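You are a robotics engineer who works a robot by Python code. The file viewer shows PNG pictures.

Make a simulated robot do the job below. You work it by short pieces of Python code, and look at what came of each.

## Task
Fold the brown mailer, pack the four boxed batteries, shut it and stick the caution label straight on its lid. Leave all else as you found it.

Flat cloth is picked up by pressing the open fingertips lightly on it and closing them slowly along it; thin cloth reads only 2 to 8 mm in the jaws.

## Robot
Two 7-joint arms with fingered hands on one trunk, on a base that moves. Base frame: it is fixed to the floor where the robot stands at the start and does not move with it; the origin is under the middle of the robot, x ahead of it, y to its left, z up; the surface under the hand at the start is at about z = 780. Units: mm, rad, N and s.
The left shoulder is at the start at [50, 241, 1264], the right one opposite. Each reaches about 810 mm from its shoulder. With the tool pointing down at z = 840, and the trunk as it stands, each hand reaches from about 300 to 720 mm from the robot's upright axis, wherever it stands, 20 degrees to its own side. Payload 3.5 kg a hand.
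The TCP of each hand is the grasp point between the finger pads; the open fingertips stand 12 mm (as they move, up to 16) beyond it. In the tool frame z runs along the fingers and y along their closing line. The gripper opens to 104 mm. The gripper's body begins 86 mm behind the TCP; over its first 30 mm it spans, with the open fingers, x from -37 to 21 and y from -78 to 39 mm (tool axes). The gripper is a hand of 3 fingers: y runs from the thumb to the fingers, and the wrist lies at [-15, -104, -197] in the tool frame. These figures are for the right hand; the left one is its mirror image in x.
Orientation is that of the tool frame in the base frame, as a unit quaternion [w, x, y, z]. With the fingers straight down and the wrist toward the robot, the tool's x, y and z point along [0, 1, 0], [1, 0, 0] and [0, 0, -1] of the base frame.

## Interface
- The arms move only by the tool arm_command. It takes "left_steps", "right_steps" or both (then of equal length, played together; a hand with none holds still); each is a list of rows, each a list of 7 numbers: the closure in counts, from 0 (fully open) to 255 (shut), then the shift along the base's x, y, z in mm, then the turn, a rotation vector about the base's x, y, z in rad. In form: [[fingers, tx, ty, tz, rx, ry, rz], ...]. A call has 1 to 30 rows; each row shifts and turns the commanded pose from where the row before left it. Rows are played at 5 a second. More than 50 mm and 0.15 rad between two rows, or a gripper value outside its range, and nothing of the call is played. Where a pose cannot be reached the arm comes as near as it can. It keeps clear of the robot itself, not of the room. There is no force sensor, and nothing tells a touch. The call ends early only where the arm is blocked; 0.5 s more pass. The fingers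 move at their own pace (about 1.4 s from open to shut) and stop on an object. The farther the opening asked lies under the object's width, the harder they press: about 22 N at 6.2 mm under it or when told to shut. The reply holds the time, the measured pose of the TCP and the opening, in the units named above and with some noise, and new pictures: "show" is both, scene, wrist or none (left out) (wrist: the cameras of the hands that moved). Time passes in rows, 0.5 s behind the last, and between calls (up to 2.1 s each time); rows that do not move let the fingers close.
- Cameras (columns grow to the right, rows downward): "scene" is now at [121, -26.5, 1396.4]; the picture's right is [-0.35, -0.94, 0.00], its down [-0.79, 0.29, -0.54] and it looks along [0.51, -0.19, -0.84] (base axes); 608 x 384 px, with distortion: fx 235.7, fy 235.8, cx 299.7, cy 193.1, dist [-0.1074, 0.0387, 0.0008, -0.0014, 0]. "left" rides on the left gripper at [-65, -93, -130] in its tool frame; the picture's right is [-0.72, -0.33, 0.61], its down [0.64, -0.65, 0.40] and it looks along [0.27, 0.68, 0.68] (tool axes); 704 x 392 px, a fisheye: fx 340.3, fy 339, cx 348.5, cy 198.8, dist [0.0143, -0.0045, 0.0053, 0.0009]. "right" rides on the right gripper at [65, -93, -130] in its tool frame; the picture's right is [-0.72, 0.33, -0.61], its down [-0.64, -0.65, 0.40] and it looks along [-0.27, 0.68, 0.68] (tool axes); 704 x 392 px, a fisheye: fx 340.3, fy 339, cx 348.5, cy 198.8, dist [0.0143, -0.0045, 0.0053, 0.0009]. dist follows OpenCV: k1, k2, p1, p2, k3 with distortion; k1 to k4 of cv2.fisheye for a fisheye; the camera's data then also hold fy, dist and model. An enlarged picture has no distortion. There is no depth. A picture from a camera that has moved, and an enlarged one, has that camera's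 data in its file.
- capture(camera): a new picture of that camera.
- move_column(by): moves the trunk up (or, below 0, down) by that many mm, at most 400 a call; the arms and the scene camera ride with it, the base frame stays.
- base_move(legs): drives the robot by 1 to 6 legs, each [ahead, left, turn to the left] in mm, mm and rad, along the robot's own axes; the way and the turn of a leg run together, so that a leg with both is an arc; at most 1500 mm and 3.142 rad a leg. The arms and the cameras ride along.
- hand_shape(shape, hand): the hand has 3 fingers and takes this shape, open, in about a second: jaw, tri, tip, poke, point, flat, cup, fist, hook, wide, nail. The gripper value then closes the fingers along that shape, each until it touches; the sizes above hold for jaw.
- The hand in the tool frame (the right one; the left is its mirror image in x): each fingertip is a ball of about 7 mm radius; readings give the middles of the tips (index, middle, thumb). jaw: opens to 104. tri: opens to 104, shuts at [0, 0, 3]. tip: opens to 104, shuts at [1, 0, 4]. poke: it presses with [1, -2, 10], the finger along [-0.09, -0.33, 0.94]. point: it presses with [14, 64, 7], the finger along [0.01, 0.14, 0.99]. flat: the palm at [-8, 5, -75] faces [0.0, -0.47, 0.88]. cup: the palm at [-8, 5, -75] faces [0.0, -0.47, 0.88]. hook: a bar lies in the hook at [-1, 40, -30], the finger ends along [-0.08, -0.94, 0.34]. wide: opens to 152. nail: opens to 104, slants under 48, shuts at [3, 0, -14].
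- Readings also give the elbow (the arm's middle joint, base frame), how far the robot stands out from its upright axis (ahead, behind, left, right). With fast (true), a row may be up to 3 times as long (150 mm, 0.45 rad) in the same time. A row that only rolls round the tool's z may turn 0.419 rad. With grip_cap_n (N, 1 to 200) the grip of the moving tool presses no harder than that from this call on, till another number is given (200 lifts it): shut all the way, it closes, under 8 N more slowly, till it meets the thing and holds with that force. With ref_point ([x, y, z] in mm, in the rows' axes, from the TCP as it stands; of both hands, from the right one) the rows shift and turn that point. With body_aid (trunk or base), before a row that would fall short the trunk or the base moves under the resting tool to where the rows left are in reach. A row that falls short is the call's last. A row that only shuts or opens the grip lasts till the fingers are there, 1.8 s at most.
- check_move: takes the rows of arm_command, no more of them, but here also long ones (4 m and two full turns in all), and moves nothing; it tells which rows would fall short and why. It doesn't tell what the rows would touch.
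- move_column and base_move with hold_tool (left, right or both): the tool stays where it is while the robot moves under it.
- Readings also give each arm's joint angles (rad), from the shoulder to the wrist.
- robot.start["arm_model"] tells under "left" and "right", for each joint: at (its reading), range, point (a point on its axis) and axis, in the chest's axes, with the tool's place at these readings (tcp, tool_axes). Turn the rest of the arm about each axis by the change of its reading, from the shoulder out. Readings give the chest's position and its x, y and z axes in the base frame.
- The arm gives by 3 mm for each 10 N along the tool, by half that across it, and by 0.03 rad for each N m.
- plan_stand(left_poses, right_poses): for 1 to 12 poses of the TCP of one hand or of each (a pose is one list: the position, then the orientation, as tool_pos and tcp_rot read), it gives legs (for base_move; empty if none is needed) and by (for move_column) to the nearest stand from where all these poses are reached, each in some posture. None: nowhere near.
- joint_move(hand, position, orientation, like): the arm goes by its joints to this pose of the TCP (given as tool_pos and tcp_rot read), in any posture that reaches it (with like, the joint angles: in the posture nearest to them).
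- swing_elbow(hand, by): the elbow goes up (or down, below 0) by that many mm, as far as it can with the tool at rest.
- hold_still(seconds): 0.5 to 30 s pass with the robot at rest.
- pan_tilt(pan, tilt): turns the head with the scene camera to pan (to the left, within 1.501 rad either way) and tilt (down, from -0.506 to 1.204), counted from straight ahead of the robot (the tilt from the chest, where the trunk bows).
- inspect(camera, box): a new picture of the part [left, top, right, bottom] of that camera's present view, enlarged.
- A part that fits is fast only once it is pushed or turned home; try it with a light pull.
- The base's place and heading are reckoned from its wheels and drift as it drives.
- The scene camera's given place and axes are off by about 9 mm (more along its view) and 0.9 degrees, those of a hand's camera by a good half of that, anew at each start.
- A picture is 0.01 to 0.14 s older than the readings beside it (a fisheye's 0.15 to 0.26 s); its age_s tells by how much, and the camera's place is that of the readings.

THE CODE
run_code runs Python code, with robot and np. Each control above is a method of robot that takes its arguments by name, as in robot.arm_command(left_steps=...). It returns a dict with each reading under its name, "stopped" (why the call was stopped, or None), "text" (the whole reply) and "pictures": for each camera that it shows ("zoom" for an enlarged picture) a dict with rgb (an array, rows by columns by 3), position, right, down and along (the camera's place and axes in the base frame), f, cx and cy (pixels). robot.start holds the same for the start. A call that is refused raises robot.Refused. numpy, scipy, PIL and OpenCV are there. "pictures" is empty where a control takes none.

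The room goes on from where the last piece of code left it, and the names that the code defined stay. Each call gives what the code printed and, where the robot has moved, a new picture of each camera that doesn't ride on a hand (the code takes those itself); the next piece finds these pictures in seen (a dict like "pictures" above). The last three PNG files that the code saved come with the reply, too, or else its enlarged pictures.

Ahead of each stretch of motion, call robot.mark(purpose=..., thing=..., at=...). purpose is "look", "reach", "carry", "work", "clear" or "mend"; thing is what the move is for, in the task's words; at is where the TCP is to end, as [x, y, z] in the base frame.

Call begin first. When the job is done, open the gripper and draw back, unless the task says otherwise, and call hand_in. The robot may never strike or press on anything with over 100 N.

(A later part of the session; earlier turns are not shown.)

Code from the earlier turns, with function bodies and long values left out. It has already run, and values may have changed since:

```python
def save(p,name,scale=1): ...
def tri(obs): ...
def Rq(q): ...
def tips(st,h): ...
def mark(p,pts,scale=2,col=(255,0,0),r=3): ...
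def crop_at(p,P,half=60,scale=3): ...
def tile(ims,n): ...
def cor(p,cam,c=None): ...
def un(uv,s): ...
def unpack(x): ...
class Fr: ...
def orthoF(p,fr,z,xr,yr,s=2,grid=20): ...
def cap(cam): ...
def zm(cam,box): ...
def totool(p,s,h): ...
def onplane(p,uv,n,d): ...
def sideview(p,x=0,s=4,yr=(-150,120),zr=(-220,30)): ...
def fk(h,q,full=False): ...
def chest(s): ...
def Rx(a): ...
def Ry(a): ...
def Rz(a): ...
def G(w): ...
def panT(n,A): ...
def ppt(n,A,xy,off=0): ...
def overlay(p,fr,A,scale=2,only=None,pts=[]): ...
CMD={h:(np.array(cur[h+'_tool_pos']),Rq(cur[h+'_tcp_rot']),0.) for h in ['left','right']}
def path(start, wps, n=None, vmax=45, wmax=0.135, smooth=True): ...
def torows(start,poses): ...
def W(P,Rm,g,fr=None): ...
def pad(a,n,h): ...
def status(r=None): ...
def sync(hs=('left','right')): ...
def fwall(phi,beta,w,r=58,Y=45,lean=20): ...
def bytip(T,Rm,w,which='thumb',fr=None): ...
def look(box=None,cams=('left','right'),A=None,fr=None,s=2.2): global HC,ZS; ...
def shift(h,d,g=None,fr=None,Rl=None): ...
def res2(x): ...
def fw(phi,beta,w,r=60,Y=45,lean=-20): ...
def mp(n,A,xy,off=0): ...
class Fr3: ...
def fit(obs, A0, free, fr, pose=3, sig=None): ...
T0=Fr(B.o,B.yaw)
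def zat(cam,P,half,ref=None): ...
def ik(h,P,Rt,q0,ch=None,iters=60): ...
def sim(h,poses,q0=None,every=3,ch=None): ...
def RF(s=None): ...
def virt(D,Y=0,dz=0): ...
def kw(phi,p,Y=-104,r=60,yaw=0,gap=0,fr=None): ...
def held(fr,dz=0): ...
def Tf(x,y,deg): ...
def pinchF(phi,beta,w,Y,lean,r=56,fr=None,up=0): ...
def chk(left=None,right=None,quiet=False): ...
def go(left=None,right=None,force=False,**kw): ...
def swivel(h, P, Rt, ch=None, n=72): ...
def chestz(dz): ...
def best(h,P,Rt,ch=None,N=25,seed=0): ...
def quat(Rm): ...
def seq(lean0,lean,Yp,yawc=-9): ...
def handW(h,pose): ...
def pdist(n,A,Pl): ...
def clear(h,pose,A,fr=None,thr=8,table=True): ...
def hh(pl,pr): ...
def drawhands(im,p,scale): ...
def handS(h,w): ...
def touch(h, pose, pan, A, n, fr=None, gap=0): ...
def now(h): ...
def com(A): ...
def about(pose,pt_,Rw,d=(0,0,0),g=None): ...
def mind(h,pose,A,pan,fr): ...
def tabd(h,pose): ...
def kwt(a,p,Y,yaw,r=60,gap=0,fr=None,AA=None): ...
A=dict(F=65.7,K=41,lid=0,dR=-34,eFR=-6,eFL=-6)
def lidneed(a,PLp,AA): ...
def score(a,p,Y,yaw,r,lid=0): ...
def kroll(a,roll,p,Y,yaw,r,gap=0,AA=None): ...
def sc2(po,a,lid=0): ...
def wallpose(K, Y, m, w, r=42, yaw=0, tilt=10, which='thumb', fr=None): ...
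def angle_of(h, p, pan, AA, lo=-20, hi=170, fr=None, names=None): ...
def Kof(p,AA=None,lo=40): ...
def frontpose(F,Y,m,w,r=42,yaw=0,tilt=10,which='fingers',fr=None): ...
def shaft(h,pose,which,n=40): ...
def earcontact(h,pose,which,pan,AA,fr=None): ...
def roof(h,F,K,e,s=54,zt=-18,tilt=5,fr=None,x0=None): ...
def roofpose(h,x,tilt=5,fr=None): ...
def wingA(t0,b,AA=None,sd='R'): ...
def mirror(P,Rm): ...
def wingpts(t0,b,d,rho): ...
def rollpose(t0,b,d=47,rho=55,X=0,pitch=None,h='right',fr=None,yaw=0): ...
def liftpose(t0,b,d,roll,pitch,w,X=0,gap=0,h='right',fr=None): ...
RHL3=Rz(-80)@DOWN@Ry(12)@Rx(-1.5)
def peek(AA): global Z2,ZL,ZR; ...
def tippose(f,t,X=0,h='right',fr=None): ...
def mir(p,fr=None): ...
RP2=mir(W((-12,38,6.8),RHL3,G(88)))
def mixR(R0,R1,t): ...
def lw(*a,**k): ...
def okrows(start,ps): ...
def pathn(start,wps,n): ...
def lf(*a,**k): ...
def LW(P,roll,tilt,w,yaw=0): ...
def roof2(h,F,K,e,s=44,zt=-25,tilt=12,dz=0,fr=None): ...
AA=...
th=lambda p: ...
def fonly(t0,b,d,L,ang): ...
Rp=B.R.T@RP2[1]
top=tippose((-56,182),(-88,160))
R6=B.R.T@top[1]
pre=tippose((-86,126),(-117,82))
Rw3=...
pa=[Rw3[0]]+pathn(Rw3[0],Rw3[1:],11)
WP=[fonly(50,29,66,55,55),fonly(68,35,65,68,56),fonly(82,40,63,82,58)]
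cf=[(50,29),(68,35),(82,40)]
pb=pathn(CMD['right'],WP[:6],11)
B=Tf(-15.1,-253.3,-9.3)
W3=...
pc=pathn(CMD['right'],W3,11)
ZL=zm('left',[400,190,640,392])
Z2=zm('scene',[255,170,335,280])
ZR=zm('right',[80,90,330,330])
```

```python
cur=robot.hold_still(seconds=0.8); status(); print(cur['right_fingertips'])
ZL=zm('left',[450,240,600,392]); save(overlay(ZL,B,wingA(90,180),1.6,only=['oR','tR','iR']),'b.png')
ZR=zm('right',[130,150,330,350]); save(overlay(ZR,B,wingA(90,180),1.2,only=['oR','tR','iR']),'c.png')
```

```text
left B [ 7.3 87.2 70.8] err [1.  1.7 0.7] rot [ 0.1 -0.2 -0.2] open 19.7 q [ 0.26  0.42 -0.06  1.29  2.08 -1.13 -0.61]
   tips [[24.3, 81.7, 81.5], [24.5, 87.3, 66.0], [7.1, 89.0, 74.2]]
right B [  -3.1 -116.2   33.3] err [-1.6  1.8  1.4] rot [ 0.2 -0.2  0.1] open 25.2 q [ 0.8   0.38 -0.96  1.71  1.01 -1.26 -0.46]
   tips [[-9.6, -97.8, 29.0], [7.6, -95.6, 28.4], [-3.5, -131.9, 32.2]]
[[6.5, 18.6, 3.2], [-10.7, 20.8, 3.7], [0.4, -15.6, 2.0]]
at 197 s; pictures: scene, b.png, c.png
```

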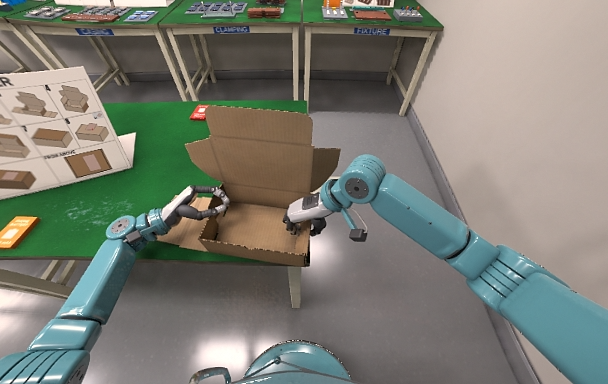

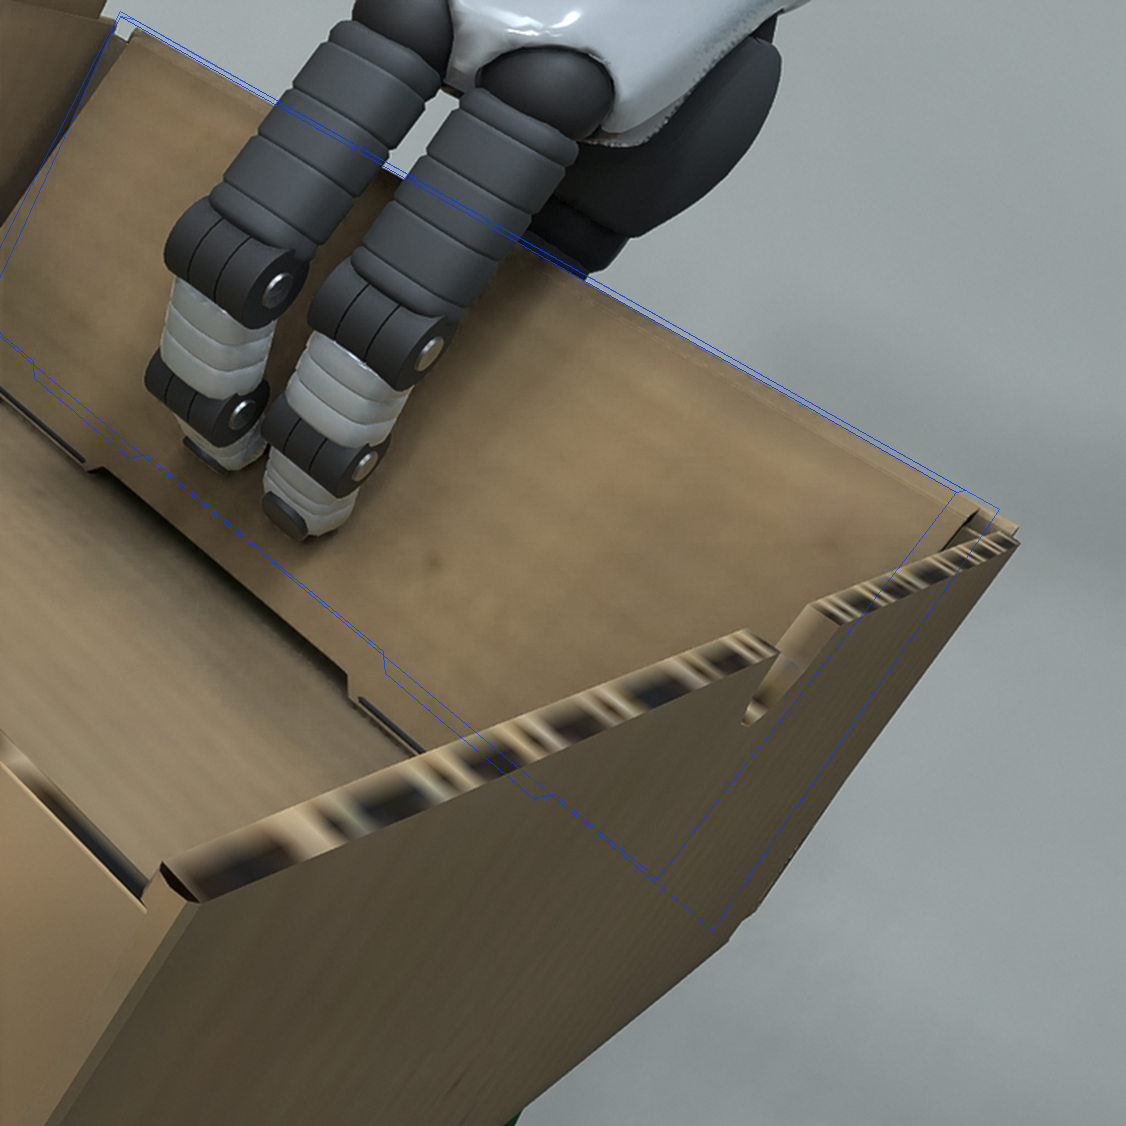

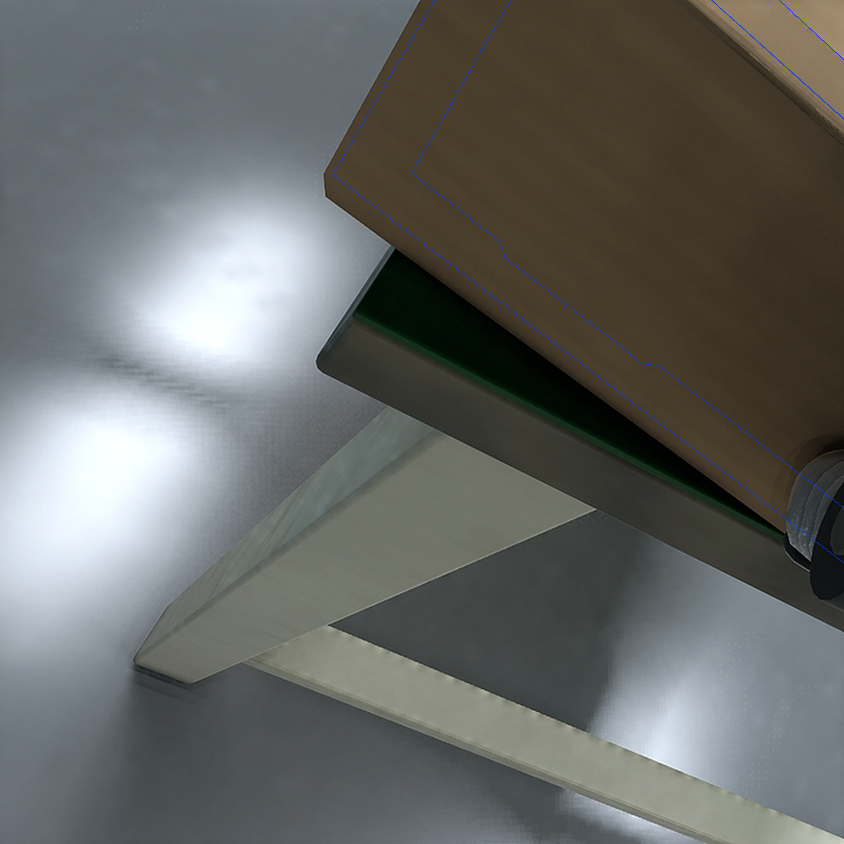

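```python
c=CMD['right']
go(right=[(c[0],c[1],255),(c[0]+[0,0,1.5],c[1],255),(c[0]+[0,0,3],c[1],255)])
print(cur['right_fingertips'])
ZL=zm('left',[450,240,600,392]); save(overlay(ZL,B,wingA(90,180),1.6,only=['iR']),'b.png')
```

```text
left B [ 7.3 86.7 71. ] err [1.  1.2 0.9] rot [ 0.2 -0.3 -0.2] open 19.8 q [ 0.26  0.42 -0.06  1.29  2.08 -1.13 -0.61]
   tips [[24.3, 81.2, 81.8], [25.7, 87.1, 65.6], [7.2, 88.4, 74.4]]
right B [  -1.7 -119.5   31.9] err [-0.2 -1.5 -3. ] rot [-0.2 -0.  -0. ] open 17.8 q [ 0.8   0.39 -0.96  1.72  1.01 -1.26 -0.45]
   tips [[-8.5, -107.6, 30.1], [9.8, -107.4, 28.7], [-3.1, -128.0, 32.6]]
[[6.9, 12.0, 1.0], [-11.4, 12.3, 2.4], [1.4, -8.5, -0.1]]
at 198 s; pictures: scene, b.png
```

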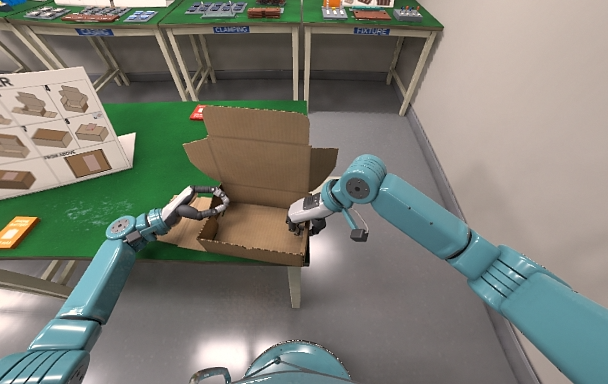

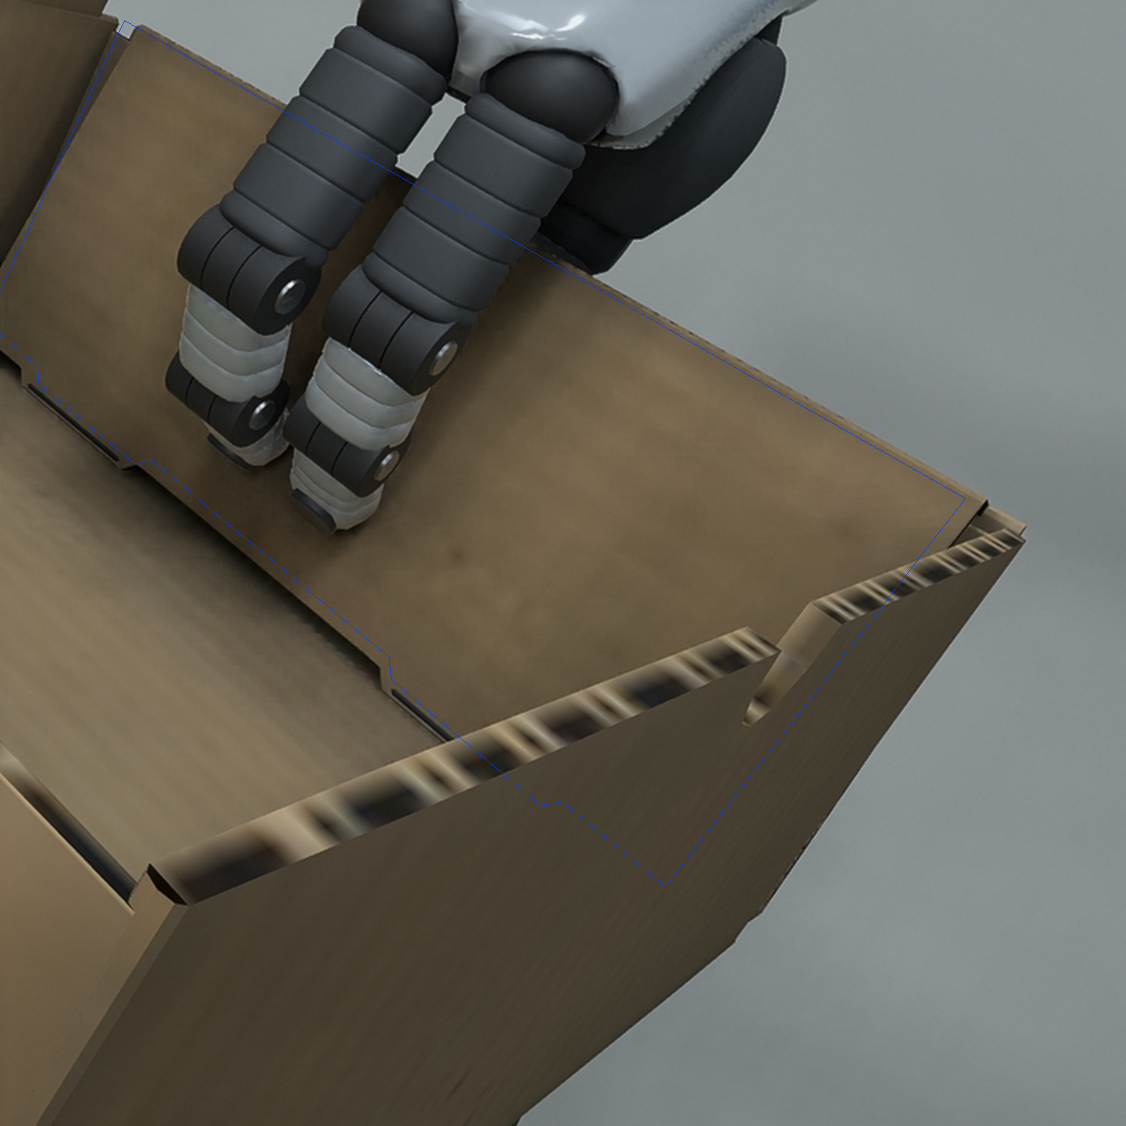

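```python
c=CMD['right']
go(right=[(c[0]-[0,0,z],c[1],255) for z in (3,6,9,11)])
print(cur['right_fingertips']); print(cur['text'][:300])
ZL=zm('left',[450,240,600,392]); save(overlay(ZL,B,wingA(90,180),1.6,only=[]),'b.png')
ZR=zm('right',[100,100,300,300]); save(overlay(ZR,B,wingA(90,180),1.2,only=[]),'c.png')
```

```text
left B [ 7.1 85.9 71.8] err [0.7 0.4 1.7] rot [ 0.2 -0.1 -0.2] open 20.2 q [ 0.26  0.42 -0.06  1.28  2.08 -1.13 -0.61]
   tips [[24.3, 80.9, 83.6], [25.4, 86.4, 66.3], [6.3, 88.1, 74.4]]
right B [  -1.5 -117.3   31.2] err [0.  0.7 7.3] rot [ 0.6 -0.3 -0. ] open 9.6 q [ 0.79  0.39 -0.96  1.71  1.01 -1.25 -0.46]
   tips [[-7.2, -109.4, 27.6], [9.3, -107.4, 27.5], [-3.2, -126.3, 30.7]]
[[5.7, 8.0, 3.1], [-10.8, 10.0, 3.2], [1.7, -9.0, 1.0]]
time_s: 200.0
left_tool_pos: [290.2, -636.8, 851.8]
left_tcp_rot: [0.441, 0.711, 0.346, -0.425]
left_opening: 20.2
left_shape: jaw
left_fingertips: [[-6.4, 20.3, 3.1], [11.1, 15.5, 2.2], [-2.0, 0.1, -2.8]]
left_joint angles: [0.258, 0.417, -0.065, 1.285, 2.08, -1.126, -0.613]
left_elbow: [0.4, -381.
at 200 s; pictures: scene, b.png, c.png
```

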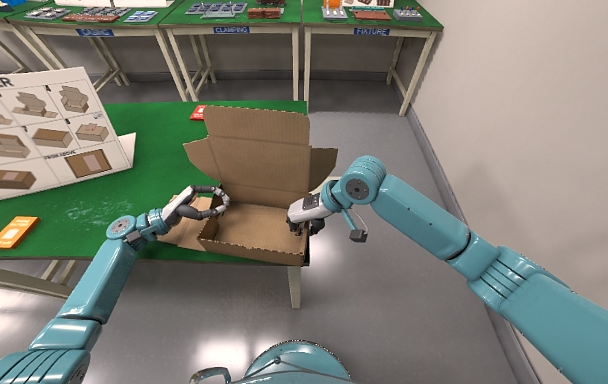

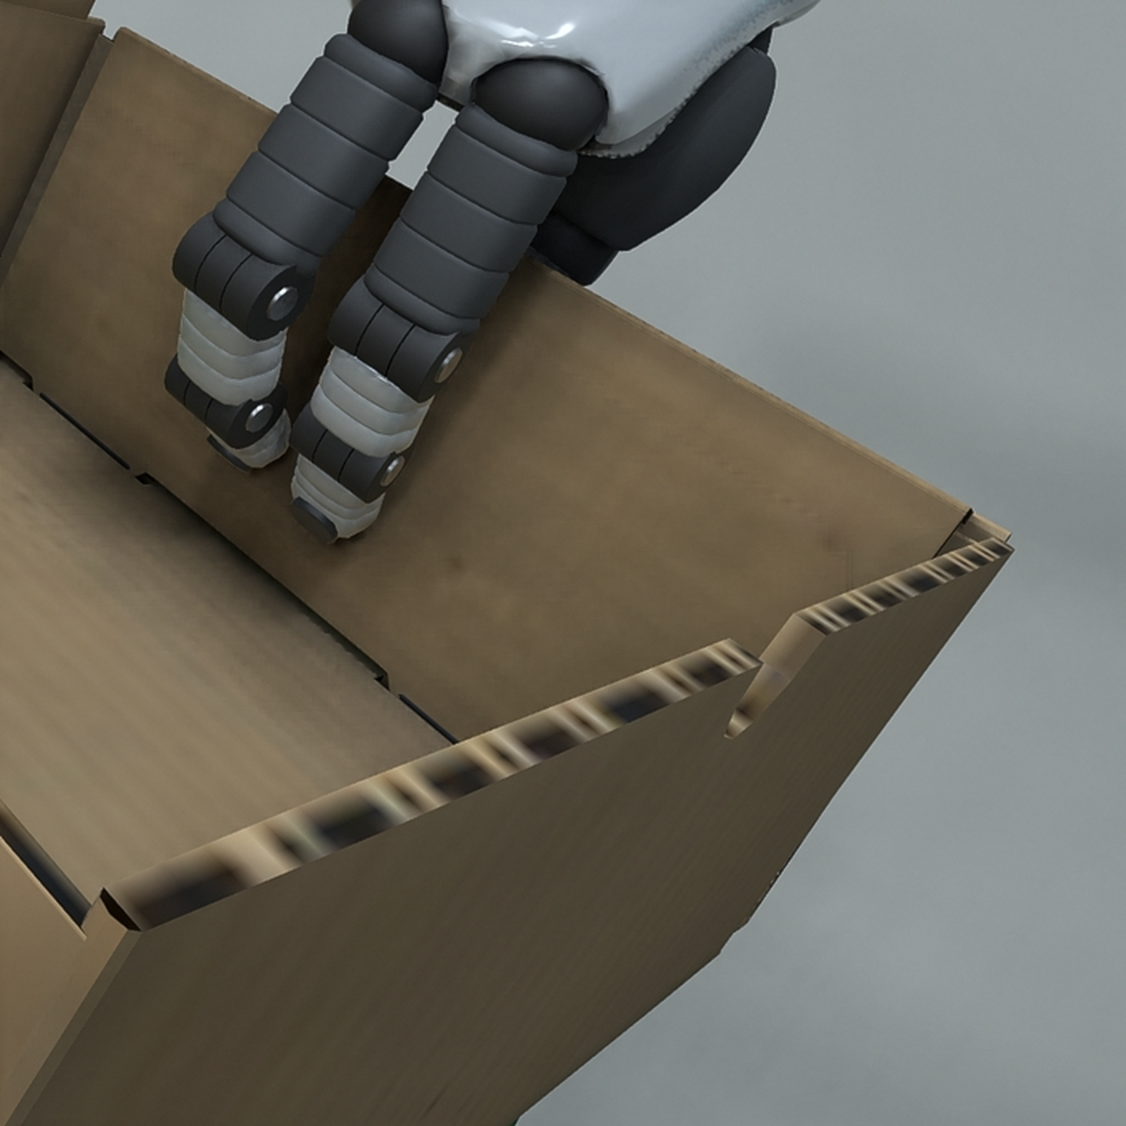

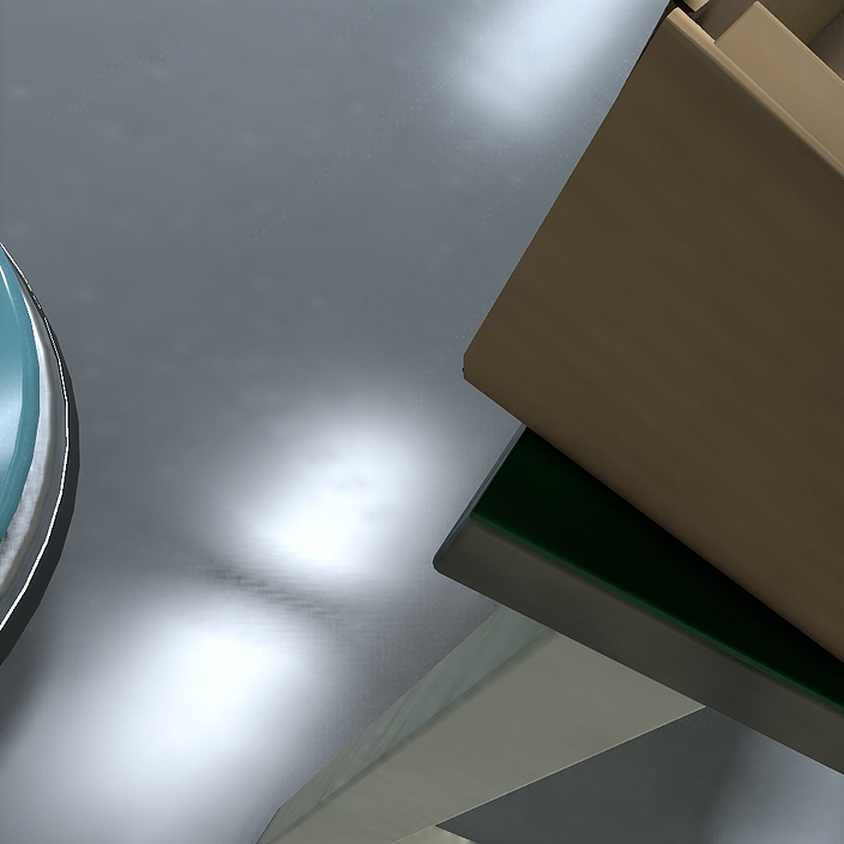

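```python
A.update(F=89,K=89,oR=90,tR=90,iR=90,eFL=90,eKL=90)
BT=Tf(-20,-248,25)
def carry(p,f0,f1): return (f1.w(f0.l(p[0])),f1.R@f0.R.T@p[1],p[2])
c=CMD['right']; neutral=(np.r_[c[0][:2],780+32],c[1],255)
def fmix(t,f0=None,f1=None):
    f0=f0 or B; f1=f1 or BT; return Fr3(f0.o*(1-t)+f1.o*t,f0.yaw*(1-t)+f1.yaw*t)
turn=[carry(neutral,B,fmix(t)) for t in np.linspace(0,1,9)[1:]]
print(T0.l(neutral[0]).round(),T0.l(turn[-1][0]).round())
sim('right',turn)
def wingL(t0,b): return wingA(t0,b,sd='L')
LWP=[];cf=[]
for t0,b,d,roll,pitch,w,X in [(-2,0,56,108,8,6,-32),(15,6,60,122,10,8,-26),(35,12,62,145,16,14,-18),(58,16,64,170,26,35,-10),(78,19,64,180,32,58,-5)]:
    p=liftpose(t0,b,d,roll,pitch,w,X=X,h='left',fr=BT); LWP.append(p); cf.append((t0,b))
for t0,b,d,rho in [(89.5,40,62,64),(89.5,65,60,56),(89.5,90,58,50),(89.5,115,56,44),(89.5,135,55,38),(89.5,155,54,32),(89.5,172,53,28),(90,180,53,27)]:
    LWP.append(rollpose(t0,b,d,rho,h='left',fr=BT)[0]); cf.append((t0,b))
RP3=mir(W((-10,45,6.8),RHL3,G(80),BT),BT); pp=(RP3[0]+[0,0,6.5],RP3[1],RP3[2])
for p,c_ in zip(LWP,cf): print(c_,BT.l(p[0]).round(0),round(p[2]),clear('left',p,dict(wingL(*c_),eFL=91,eKL=91),BT,thr=12),round(swivel('left',p[0],p[1])),hh(p,pp)[0],round(mind('right',pp,wingL(*c_),'iL',BT)))
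print(clear('right',pp,A,BT,thr=20),round(swivel('right',pp[0],pp[1])),ik('right',pp[0],pp[1],cur['right_joint angles'])[0].round(2))
sim('left',pathn(CMD['left'],LWP,30),every=3);
```

```text
[ -36. -370.   32.] [  29. -356.   32.]
0 [ 0.84  0.37 -0.96  1.64  1.08 -1.27 -0.56] err 0.000 reach 437
3 [ 0.94  0.29 -0.98  1.41  1.24 -1.33 -0.89] err 0.000 reach 479
6 [ 1.05  0.16 -1.    1.13  1.35 -1.41 -1.22] err 0.000 reach 521
7 [ 1.09  0.11 -1.01  1.01  1.37 -1.44 -1.33] err 0.000 reach 536
(-2, 0) [-42. 265. -33.] 240 ['iL-:idx1 0'] 518 247 196
(15, 6) [-36. 270.  24.] 235 ['iL-:idx1 0'] 490 249 192
(35, 12) [-28. 248.  78.] 221 ['iL-:idx0 0'] 459 229 180
(58, 16) [-16. 205. 113.] 169 ['iL-:idx0 0'] 429 191 156
(78, 19) [ -7. 160. 120.] 113 ['iL-:mid0 0'] 412 148 131
(89.5, 40) [ -1. 112. 104.] 82 ['eFL-:thb0 8', 'eKL-:thb0 9', 'oL-:thb0 2', 'tL-:thb0 8', 'iL-:mid0 1'] 421 98 91
(89.5, 65) [ -2. 102.  91.] 78 ['eFL-:thb0 7', 'eKL-:thb0 8', 'oL-:thb0 1', 'tL-:thb0 12', 'iL-:mid0 0'] 391 73 61
(89.5, 90) [-1. 97. 76.] 91 ['eFL-:thb0 6', 'eKL-:thb0 7', 'oL-:thb0 1', 'tL-:thb1 11', 'iL-:mid0 0'] 369 55 41
(89.5, 115) [-2. 98. 61.] 117 ['eFL-:thb0 5', 'eKL-:thb0 7', 'oL-:thb0 1', 'tL-:thb1 9', 'iL-:mid0 0'] 358 48 38
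(89.5, 135) [ -1. 101.  49.] 145 ['eFL-:thb0 5', 'eKL-:thb0 6', 'oL-:thb0 0', 'tL-:thb1 8', 'iL-:mid0 0'] 355 52 52
(89.5, 155) [ -2. 108.  39.] 182 ['eFL-:thb0 5', 'eKL-:thb0 6', 'oL-:thb0 0', 'tL+:thb1 8', 'iL-:mid0 0'] 355 55 73
(89.5, 172) [ -2. 115.  34.] 218 ['eFL-:thb0 5', 'eKL-:thb0 6', 'oL-:thb0 -0', 'tL-:thb2 10', 'iL-:mid0 -0'] 355 60 95
(90, 180) [ -2. 118.  32.] 235 ['eFL+:idx0 2', 'eKL+:mid0 2', 'oL-:thb0 -0', 'tL-:thb2 10', 'iL-:mid0 0'] 355 61 105
['base+:thb0 -0', 'eFR+:thb0 17', 'oR+:thb0 20', 'tR+:thb2 18', 'iR-:thb0 14', 'TABLE:thb0 2'] 480 [ 0.89  0.19 -1.05  1.4   1.16 -1.11 -1.04]
0 [ 0.13  0.41  0.01  1.28  2.13 -1.15 -0.71] err 0.000 reach 499
3 [-0.1   0.38  0.2   1.19  2.27 -1.26 -0.94] err 0.000 reach 513
6 [-0.23  0.34  0.33  1.13  2.37 -1.32 -1.05] err 0.000 reach 521
9 [-0.3   0.28  0.41  1.14  2.43 -1.31 -1.1 ] err 0.001 reach 519
12 [-0.36  0.29  0.48  1.35  2.45 -1.33 -1.15] err 0.000 reach 488
15 [-0.35  0.3   0.51  1.47  2.42 -1.37 -1.25] err 0.000 reach 469
18 [-0.31  0.32  0.51  1.55  2.38 -1.4  -1.36] err 0.000 reach 454
21 [-0.26  0.36  0.49  1.63  2.31 -1.42 -1.44] err 0.000 reach 439
24 [-0.19  0.4   0.43  1.72  2.21 -1.4  -1.51] err 0.000 reach 422
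27 [-0.06  0.36  0.26  1.74  2.05 -1.31 -1.54] err 0.000 reach 419
30 [-0.05  0.43  0.18  1.84  1.87 -1.2  -1.39] err 0.000 reach 398
33 [-0.02  0.53  0.07  1.95  1.63 -1.12 -1.15] err 0.000 reach 374
36 [ 0.07  0.61 -0.06  2.01  1.38 -1.14 -0.9 ] err 0.000 reach 359
39 [ 0.18  0.64 -0.2   2.03  1.16 -1.26 -0.7 ] err 0.000 reach 355
42 [ 0.26  0.65 -0.3   2.03  1.02 -1.39 -0.58] err 0.000 reach 355
at 200 s; pictures: none, as the robot has not moved
```

```python
underL=liftpose(-2,0,56,108,8,6,X=-32,gap=9,h='left',fr=BT); RuL=BT.R.T@underL[1]; puL=BT.l(underL[0])
l0=CMD['left']; hov=W((puL[0],325,42),RuL,G(6),BT)
Lw=[shift('left',(-3,3,14),G(26)),shift('left',(-8,30,32),G(22)),(B.w([-45,165,100]),mixR(l0[1],hov[1],0.3),G(10)),(BT.w([-10,300,70]),mixR(l0[1],hov[1],0.85),G(6)),hov]
pl=pathn(l0,Lw[:2],3)+pathn(Lw[1],Lw[2:],9)
pr=[CMD['right'],CMD['right'],neutral]+turn+[turn[-1]]
fr_=[B,B,B]+[fmix(t) for t in np.linspace(0,1,9)[1:]]+[BT]
print(len(pl),len(pr))
for p,f in zip(pl,fr_): print(f.l(p[0]).round(0),clear('left',p,A,f,thr=20))
sim('left',pl); chk(pl,pr)
```

```text
12 12
[ 4. 87. 82.] ['eFL-:thb1 -3', 'eKL+:mid1 4']
[ 1. 96. 92.] ['eFL-:thb1 5', 'eKL+:mid1 12']
[ -2. 115. 102.] ['eFL-:thb0 14', 'eKL-:mid0 19']
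[-10. 141. 102.] []
[-16. 166. 100.] []
[-21. 190.  98.] []
[-25. 217.  94.] []
[-28. 244.  89.] []
[-28. 269.  82.] []
[-25. 292.  74.] []
[-21. 310.  62.] []
[-42. 325.  42.] []
0 [ 0.23  0.44 -0.06  1.35  2.08 -1.1  -0.57] err 0.000 reach 489
3 [ 0.12  0.52  0.07  1.44  2.16 -1.11 -0.53] err 0.000 reach 475
6 [-0.17  0.51  0.32  1.53  2.29 -1.12 -0.61] err 0.000 reach 459
9 [-0.4   0.42  0.53  1.5   2.4  -1.21 -0.72] err 0.000 reach 463
11 [-0.47  0.32  0.6   1.41  2.44 -1.29 -0.84] err 0.000 reach 479
12 rows: ['every row is in reach']
at 200 s; pictures: scene
```

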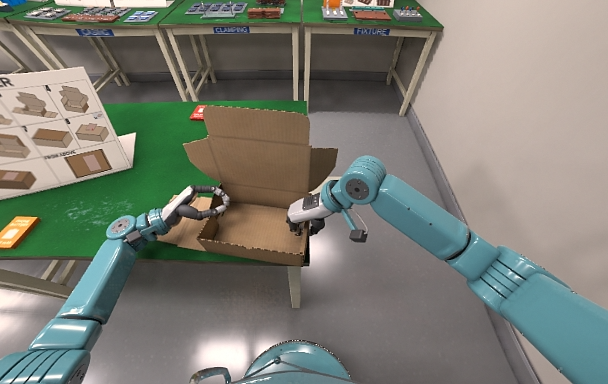

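```python
robot.mark(purpose='carry',thing='mailer: turn it so the left wing overhangs the table edge',at=turn[-1][0].round().tolist())
go(left=pl,right=pr)
look([130,90,430,310],['left','right'],A,BT)
```

```text
left B [-222.4  247.9   42.6] err [ 1.3 -1.3  0.6] rot [ 0.  -0.1  0. ] open 5.1 q [-0.46  0.32  0.6   1.41  2.43 -1.3  -0.84]
   tips [[-211.8, 248.1, 51.0], [-210.1, 252.9, 35.6], [-229.2, 240.3, 38.4]]
right B [ 59.1 -94.   32. ] err [-0.4 -0.1  0. ] rot [ 0.2  0.1 -0.1] open 9.5 q [ 1.08  0.12 -1.    1.02  1.37 -1.44 -1.33]
   tips [[47.0, -88.4, 28.9], [64.2, -81.5, 29.6], [60.7, -103.2, 30.3]]
at 203 s; pictures: scene, a.png, b.png, c.png
```

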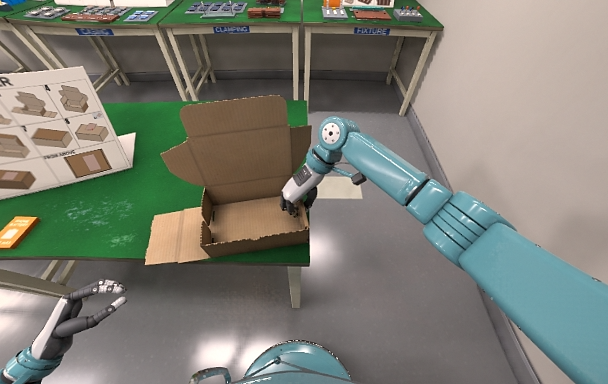

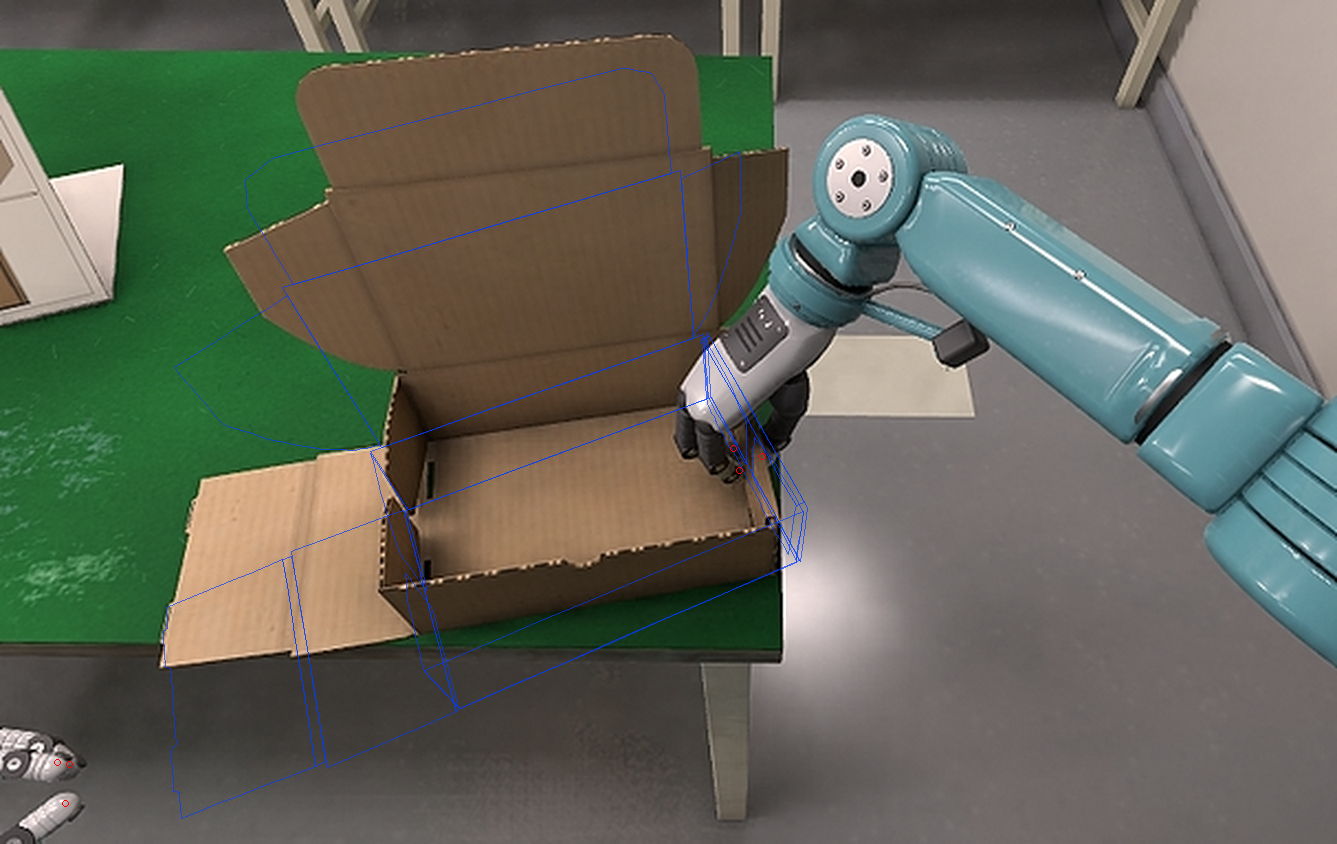

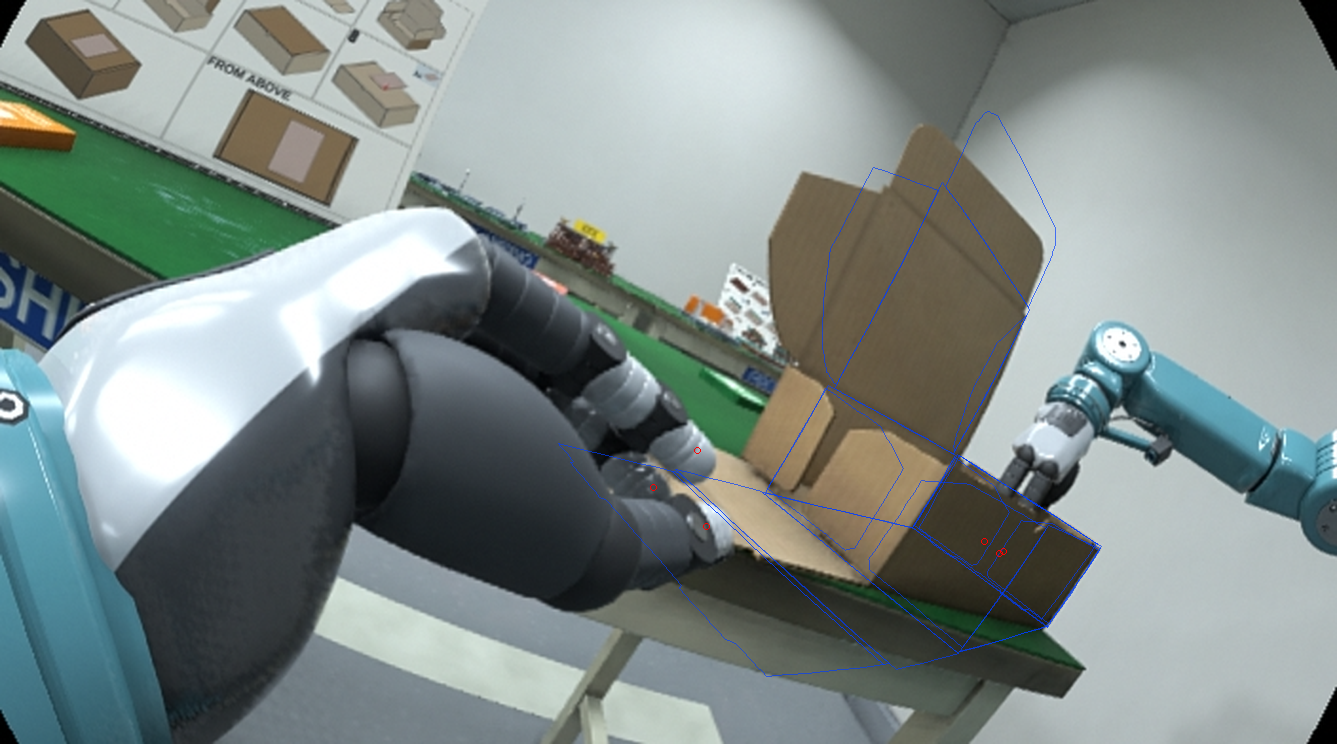

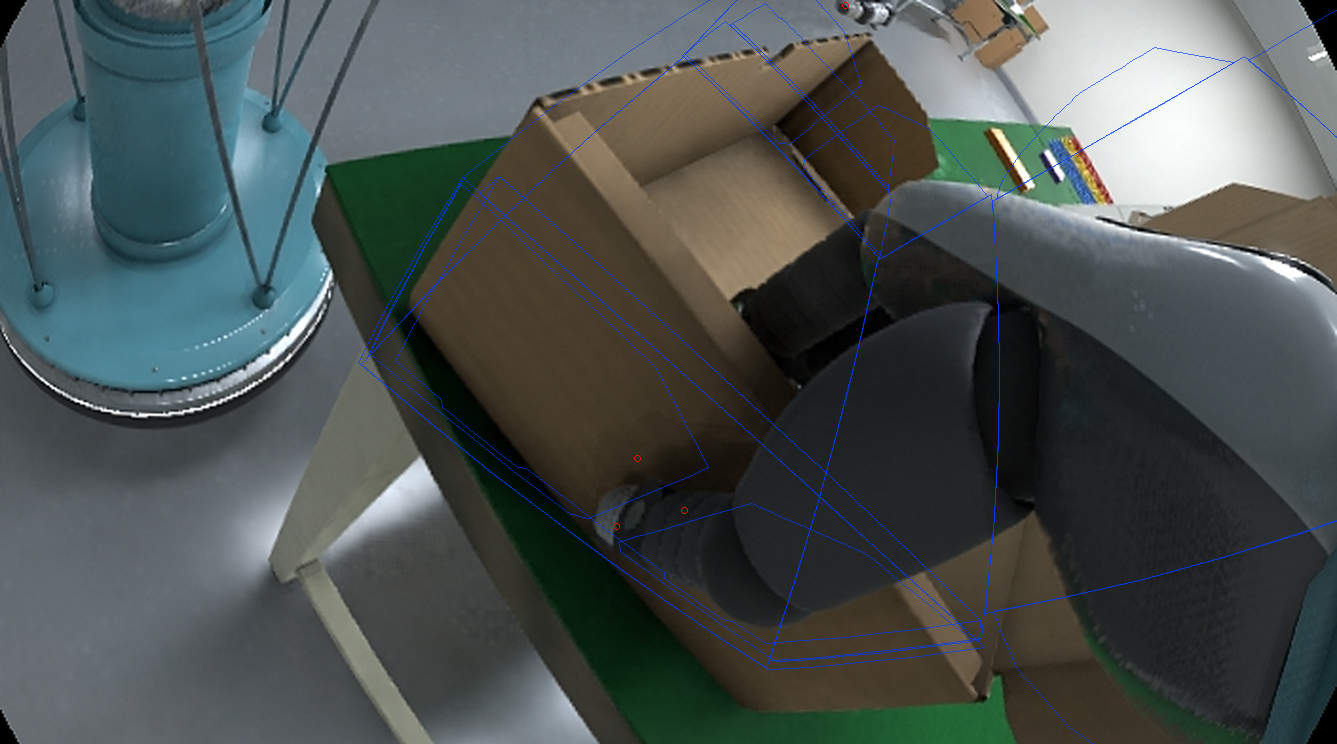

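```python
obs=[(ZS,2.2,'lid',(305,111.5),(326,190)),(ZS,2.2,'lid',(305,-111.5),(711,147)),(ZS,2.2,'F',(-155,119),(381,587)),(ZS,2.2,'F',(-155,-119),(776,528)),(ZS,2.2,'iL',(71.5,283),(200,480)),(ZS,2.2,'iL',(-71.5,283),(161,666)),(ZS,2.2,'oL',(-79,201),(292,656)),(ZS,2.2,'oL',(-79,122),(416,634)),(ZS,2.2,'K',(155.5,119),(397,373)),(ZS,2.2,'dL',(274.5,179),(225,249)),
(HC['right'],1.9,'F',(-155,-119),(533,101)),(HC['right'],1.9,'oR',(-79,-122),(412,300)),(HC['right'],1.9,'F',(-155,119),(868,36))]
f_,A_=fit(obs,dict(A,F=84,K=83),['K','F','lid'],Tf(10,-240,9))
B=f_; A.update(K=A_['K'],F=A_['F'],lid=A_['lid'])
print(T0.l(B.w([[-71,283,0],[71,283,0],[-77,121,0],[-77,-121,0]])).round())
print(B.l(now('right')[0]).round(1), np.degrees(np.arctan2(*(B.R.T@now('right')[1])[:2,1])))
```

```text
res [0.6 0.5 3.  1.  2.7 0.6 0.6 0.9 1.  1.3 3.8 4.2 0.4]
pose in T [   6.  -239.5    0. ] yaw 10.4 pitch,roll [0. 0.] {'F': 87.2, 'K': 86.2, 'lid': -2.4, 'dR': -34.6, 'eFR': 90.0, 'eFL': 90.0, 'eKR': 90.0, 'oR': 90.0, 'tR': 90.0, 'iR': 90.0, 'eKL': 90.0}
[[-115.   26.    0.]
 [  25.   52.    0.]
 [ -91. -134.    0.]
 [ -48. -372.    0.]]
[   0.8 -118.1   32. ] -14.505833588919977
at 203 s; pictures: none, as the robot has not moved
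```

```python
c=CMD['right']; tg=about(c,c[0],Rz(7.5),T0.R@np.array([-40,0,0]))
robot.mark(purpose='carry',thing='mailer: turn it so the left wing overhangs the table edge',at=tg[0].round().tolist())
go(right=pathn(c,[tg],4))
BT=Tf(-44.5,-243,16.5)
look([130,90,430,310],['left'],A,BT)
```

```text
left B [-149.2  299.6   41.4] err [ 0.8 -0.5 -0.6] rot [-0.  -0.  -0.1] open 5.2 q [-0.46  0.32  0.6   1.41  2.43 -1.3  -0.84]
   tips [[-139.2, 296.2, 49.7], [-136.0, 300.2, 34.3], [-158.2, 294.8, 37.2]]
right B [ -38.4 -110.2   31.9] err [-0.3  0.8 -0.1] rot [ 0.2 -0.4 -0.3] open 8.7 q [ 1.02  0.18 -1.02  1.22  1.37 -1.49 -1.32]
   tips [[-49.7, -102.4, 26.3], [-30.7, -99.1, 29.6], [-38.0, -119.3, 31.3]]
at 204 s; pictures: scene, a.png, b.png
```

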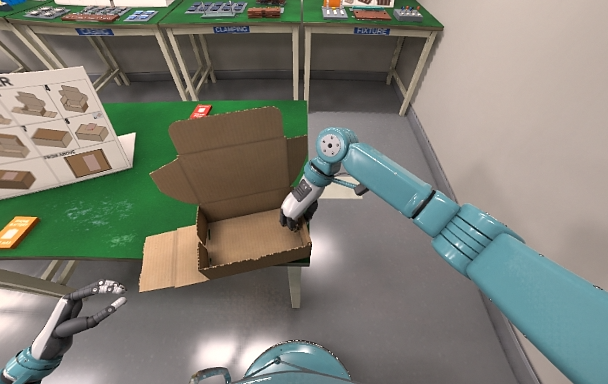

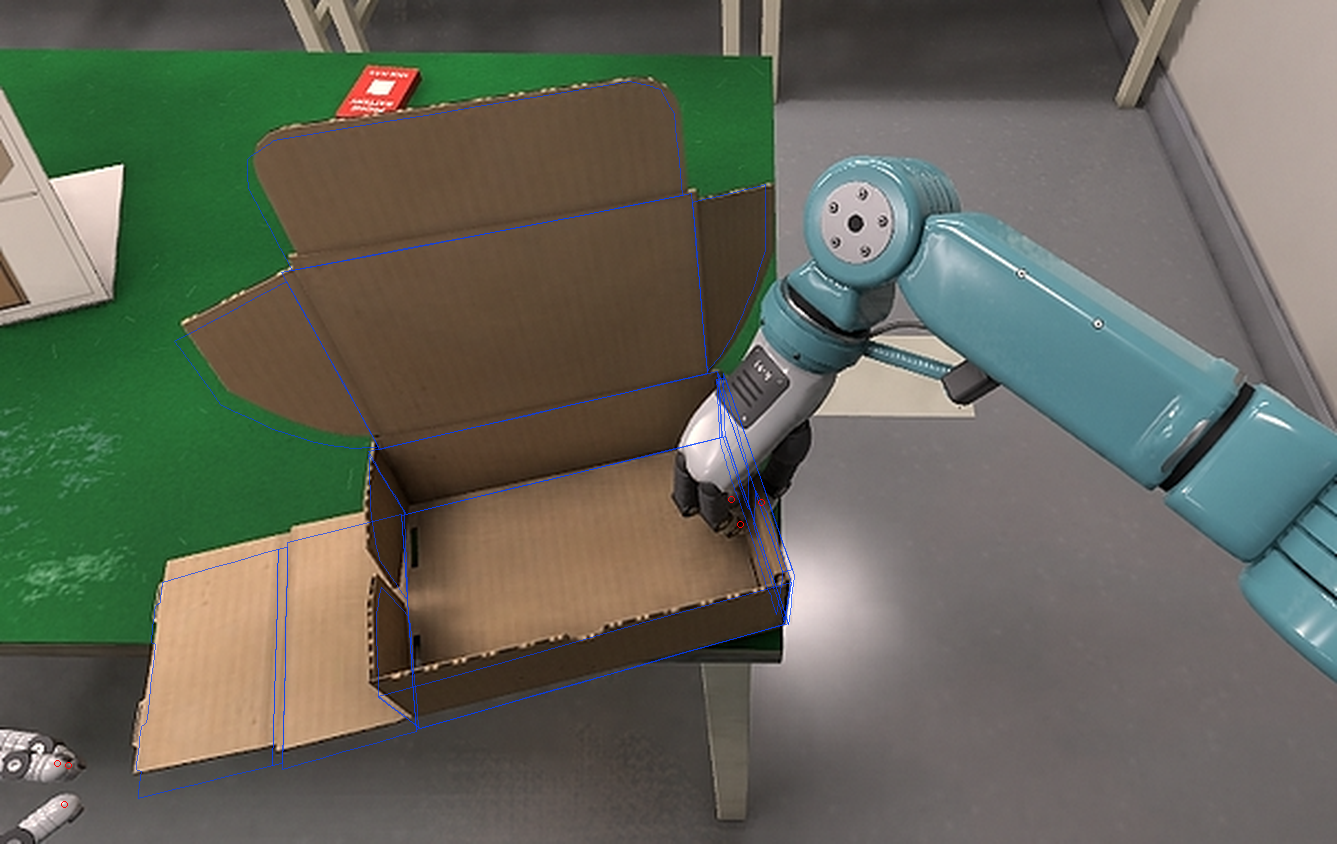

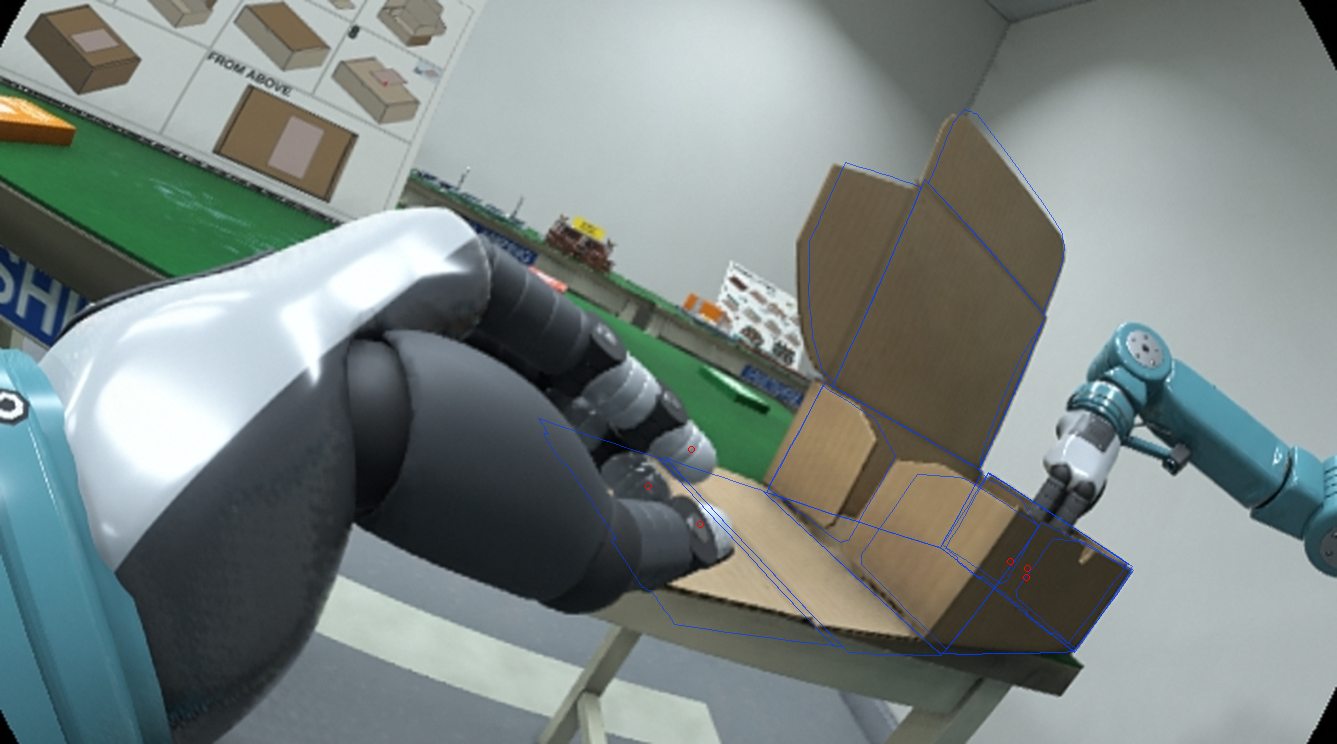

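```python
c=CMD['right']
robot.mark(purpose='clear',thing='mailer: let go of the right side wall',at=(c[0]+[0,0,12]).round().tolist())
go(right=[(c[0],c[1],G(22)),(c[0]+[0,0,4],c[1],G(36)),(c[0]+[0,0,14],c[1],G(42))])
look([130,90,430,310],['right'],A,Tf(-41,-242,14.7))
```

```text
left B [-149.2  299.6   41.4] err [ 0.8 -0.5 -0.6] rot [-0.  -0.  -0.1] open 5.2 q [-0.46  0.32  0.6   1.41  2.43 -1.3  -0.84]
   tips [[-139.2, 296.2, 49.7], [-136.0, 300.2, 34.3], [-158.2, 294.8, 37.2]]
right B [ -38.5 -110.5   45.6] err [-0.3  0.5 -0.4] rot [ 0.2 -0.2  0. ] open 39.5 q [ 1.03  0.18 -1.01  1.25  1.38 -1.52 -1.29]
   tips [[-54.1, -86.9, 39.3], [-38.7, -80.1, 40.4], [-27.2, -137.6, 44.4]]
at 207 s; pictures: scene, a.png, b.png
```

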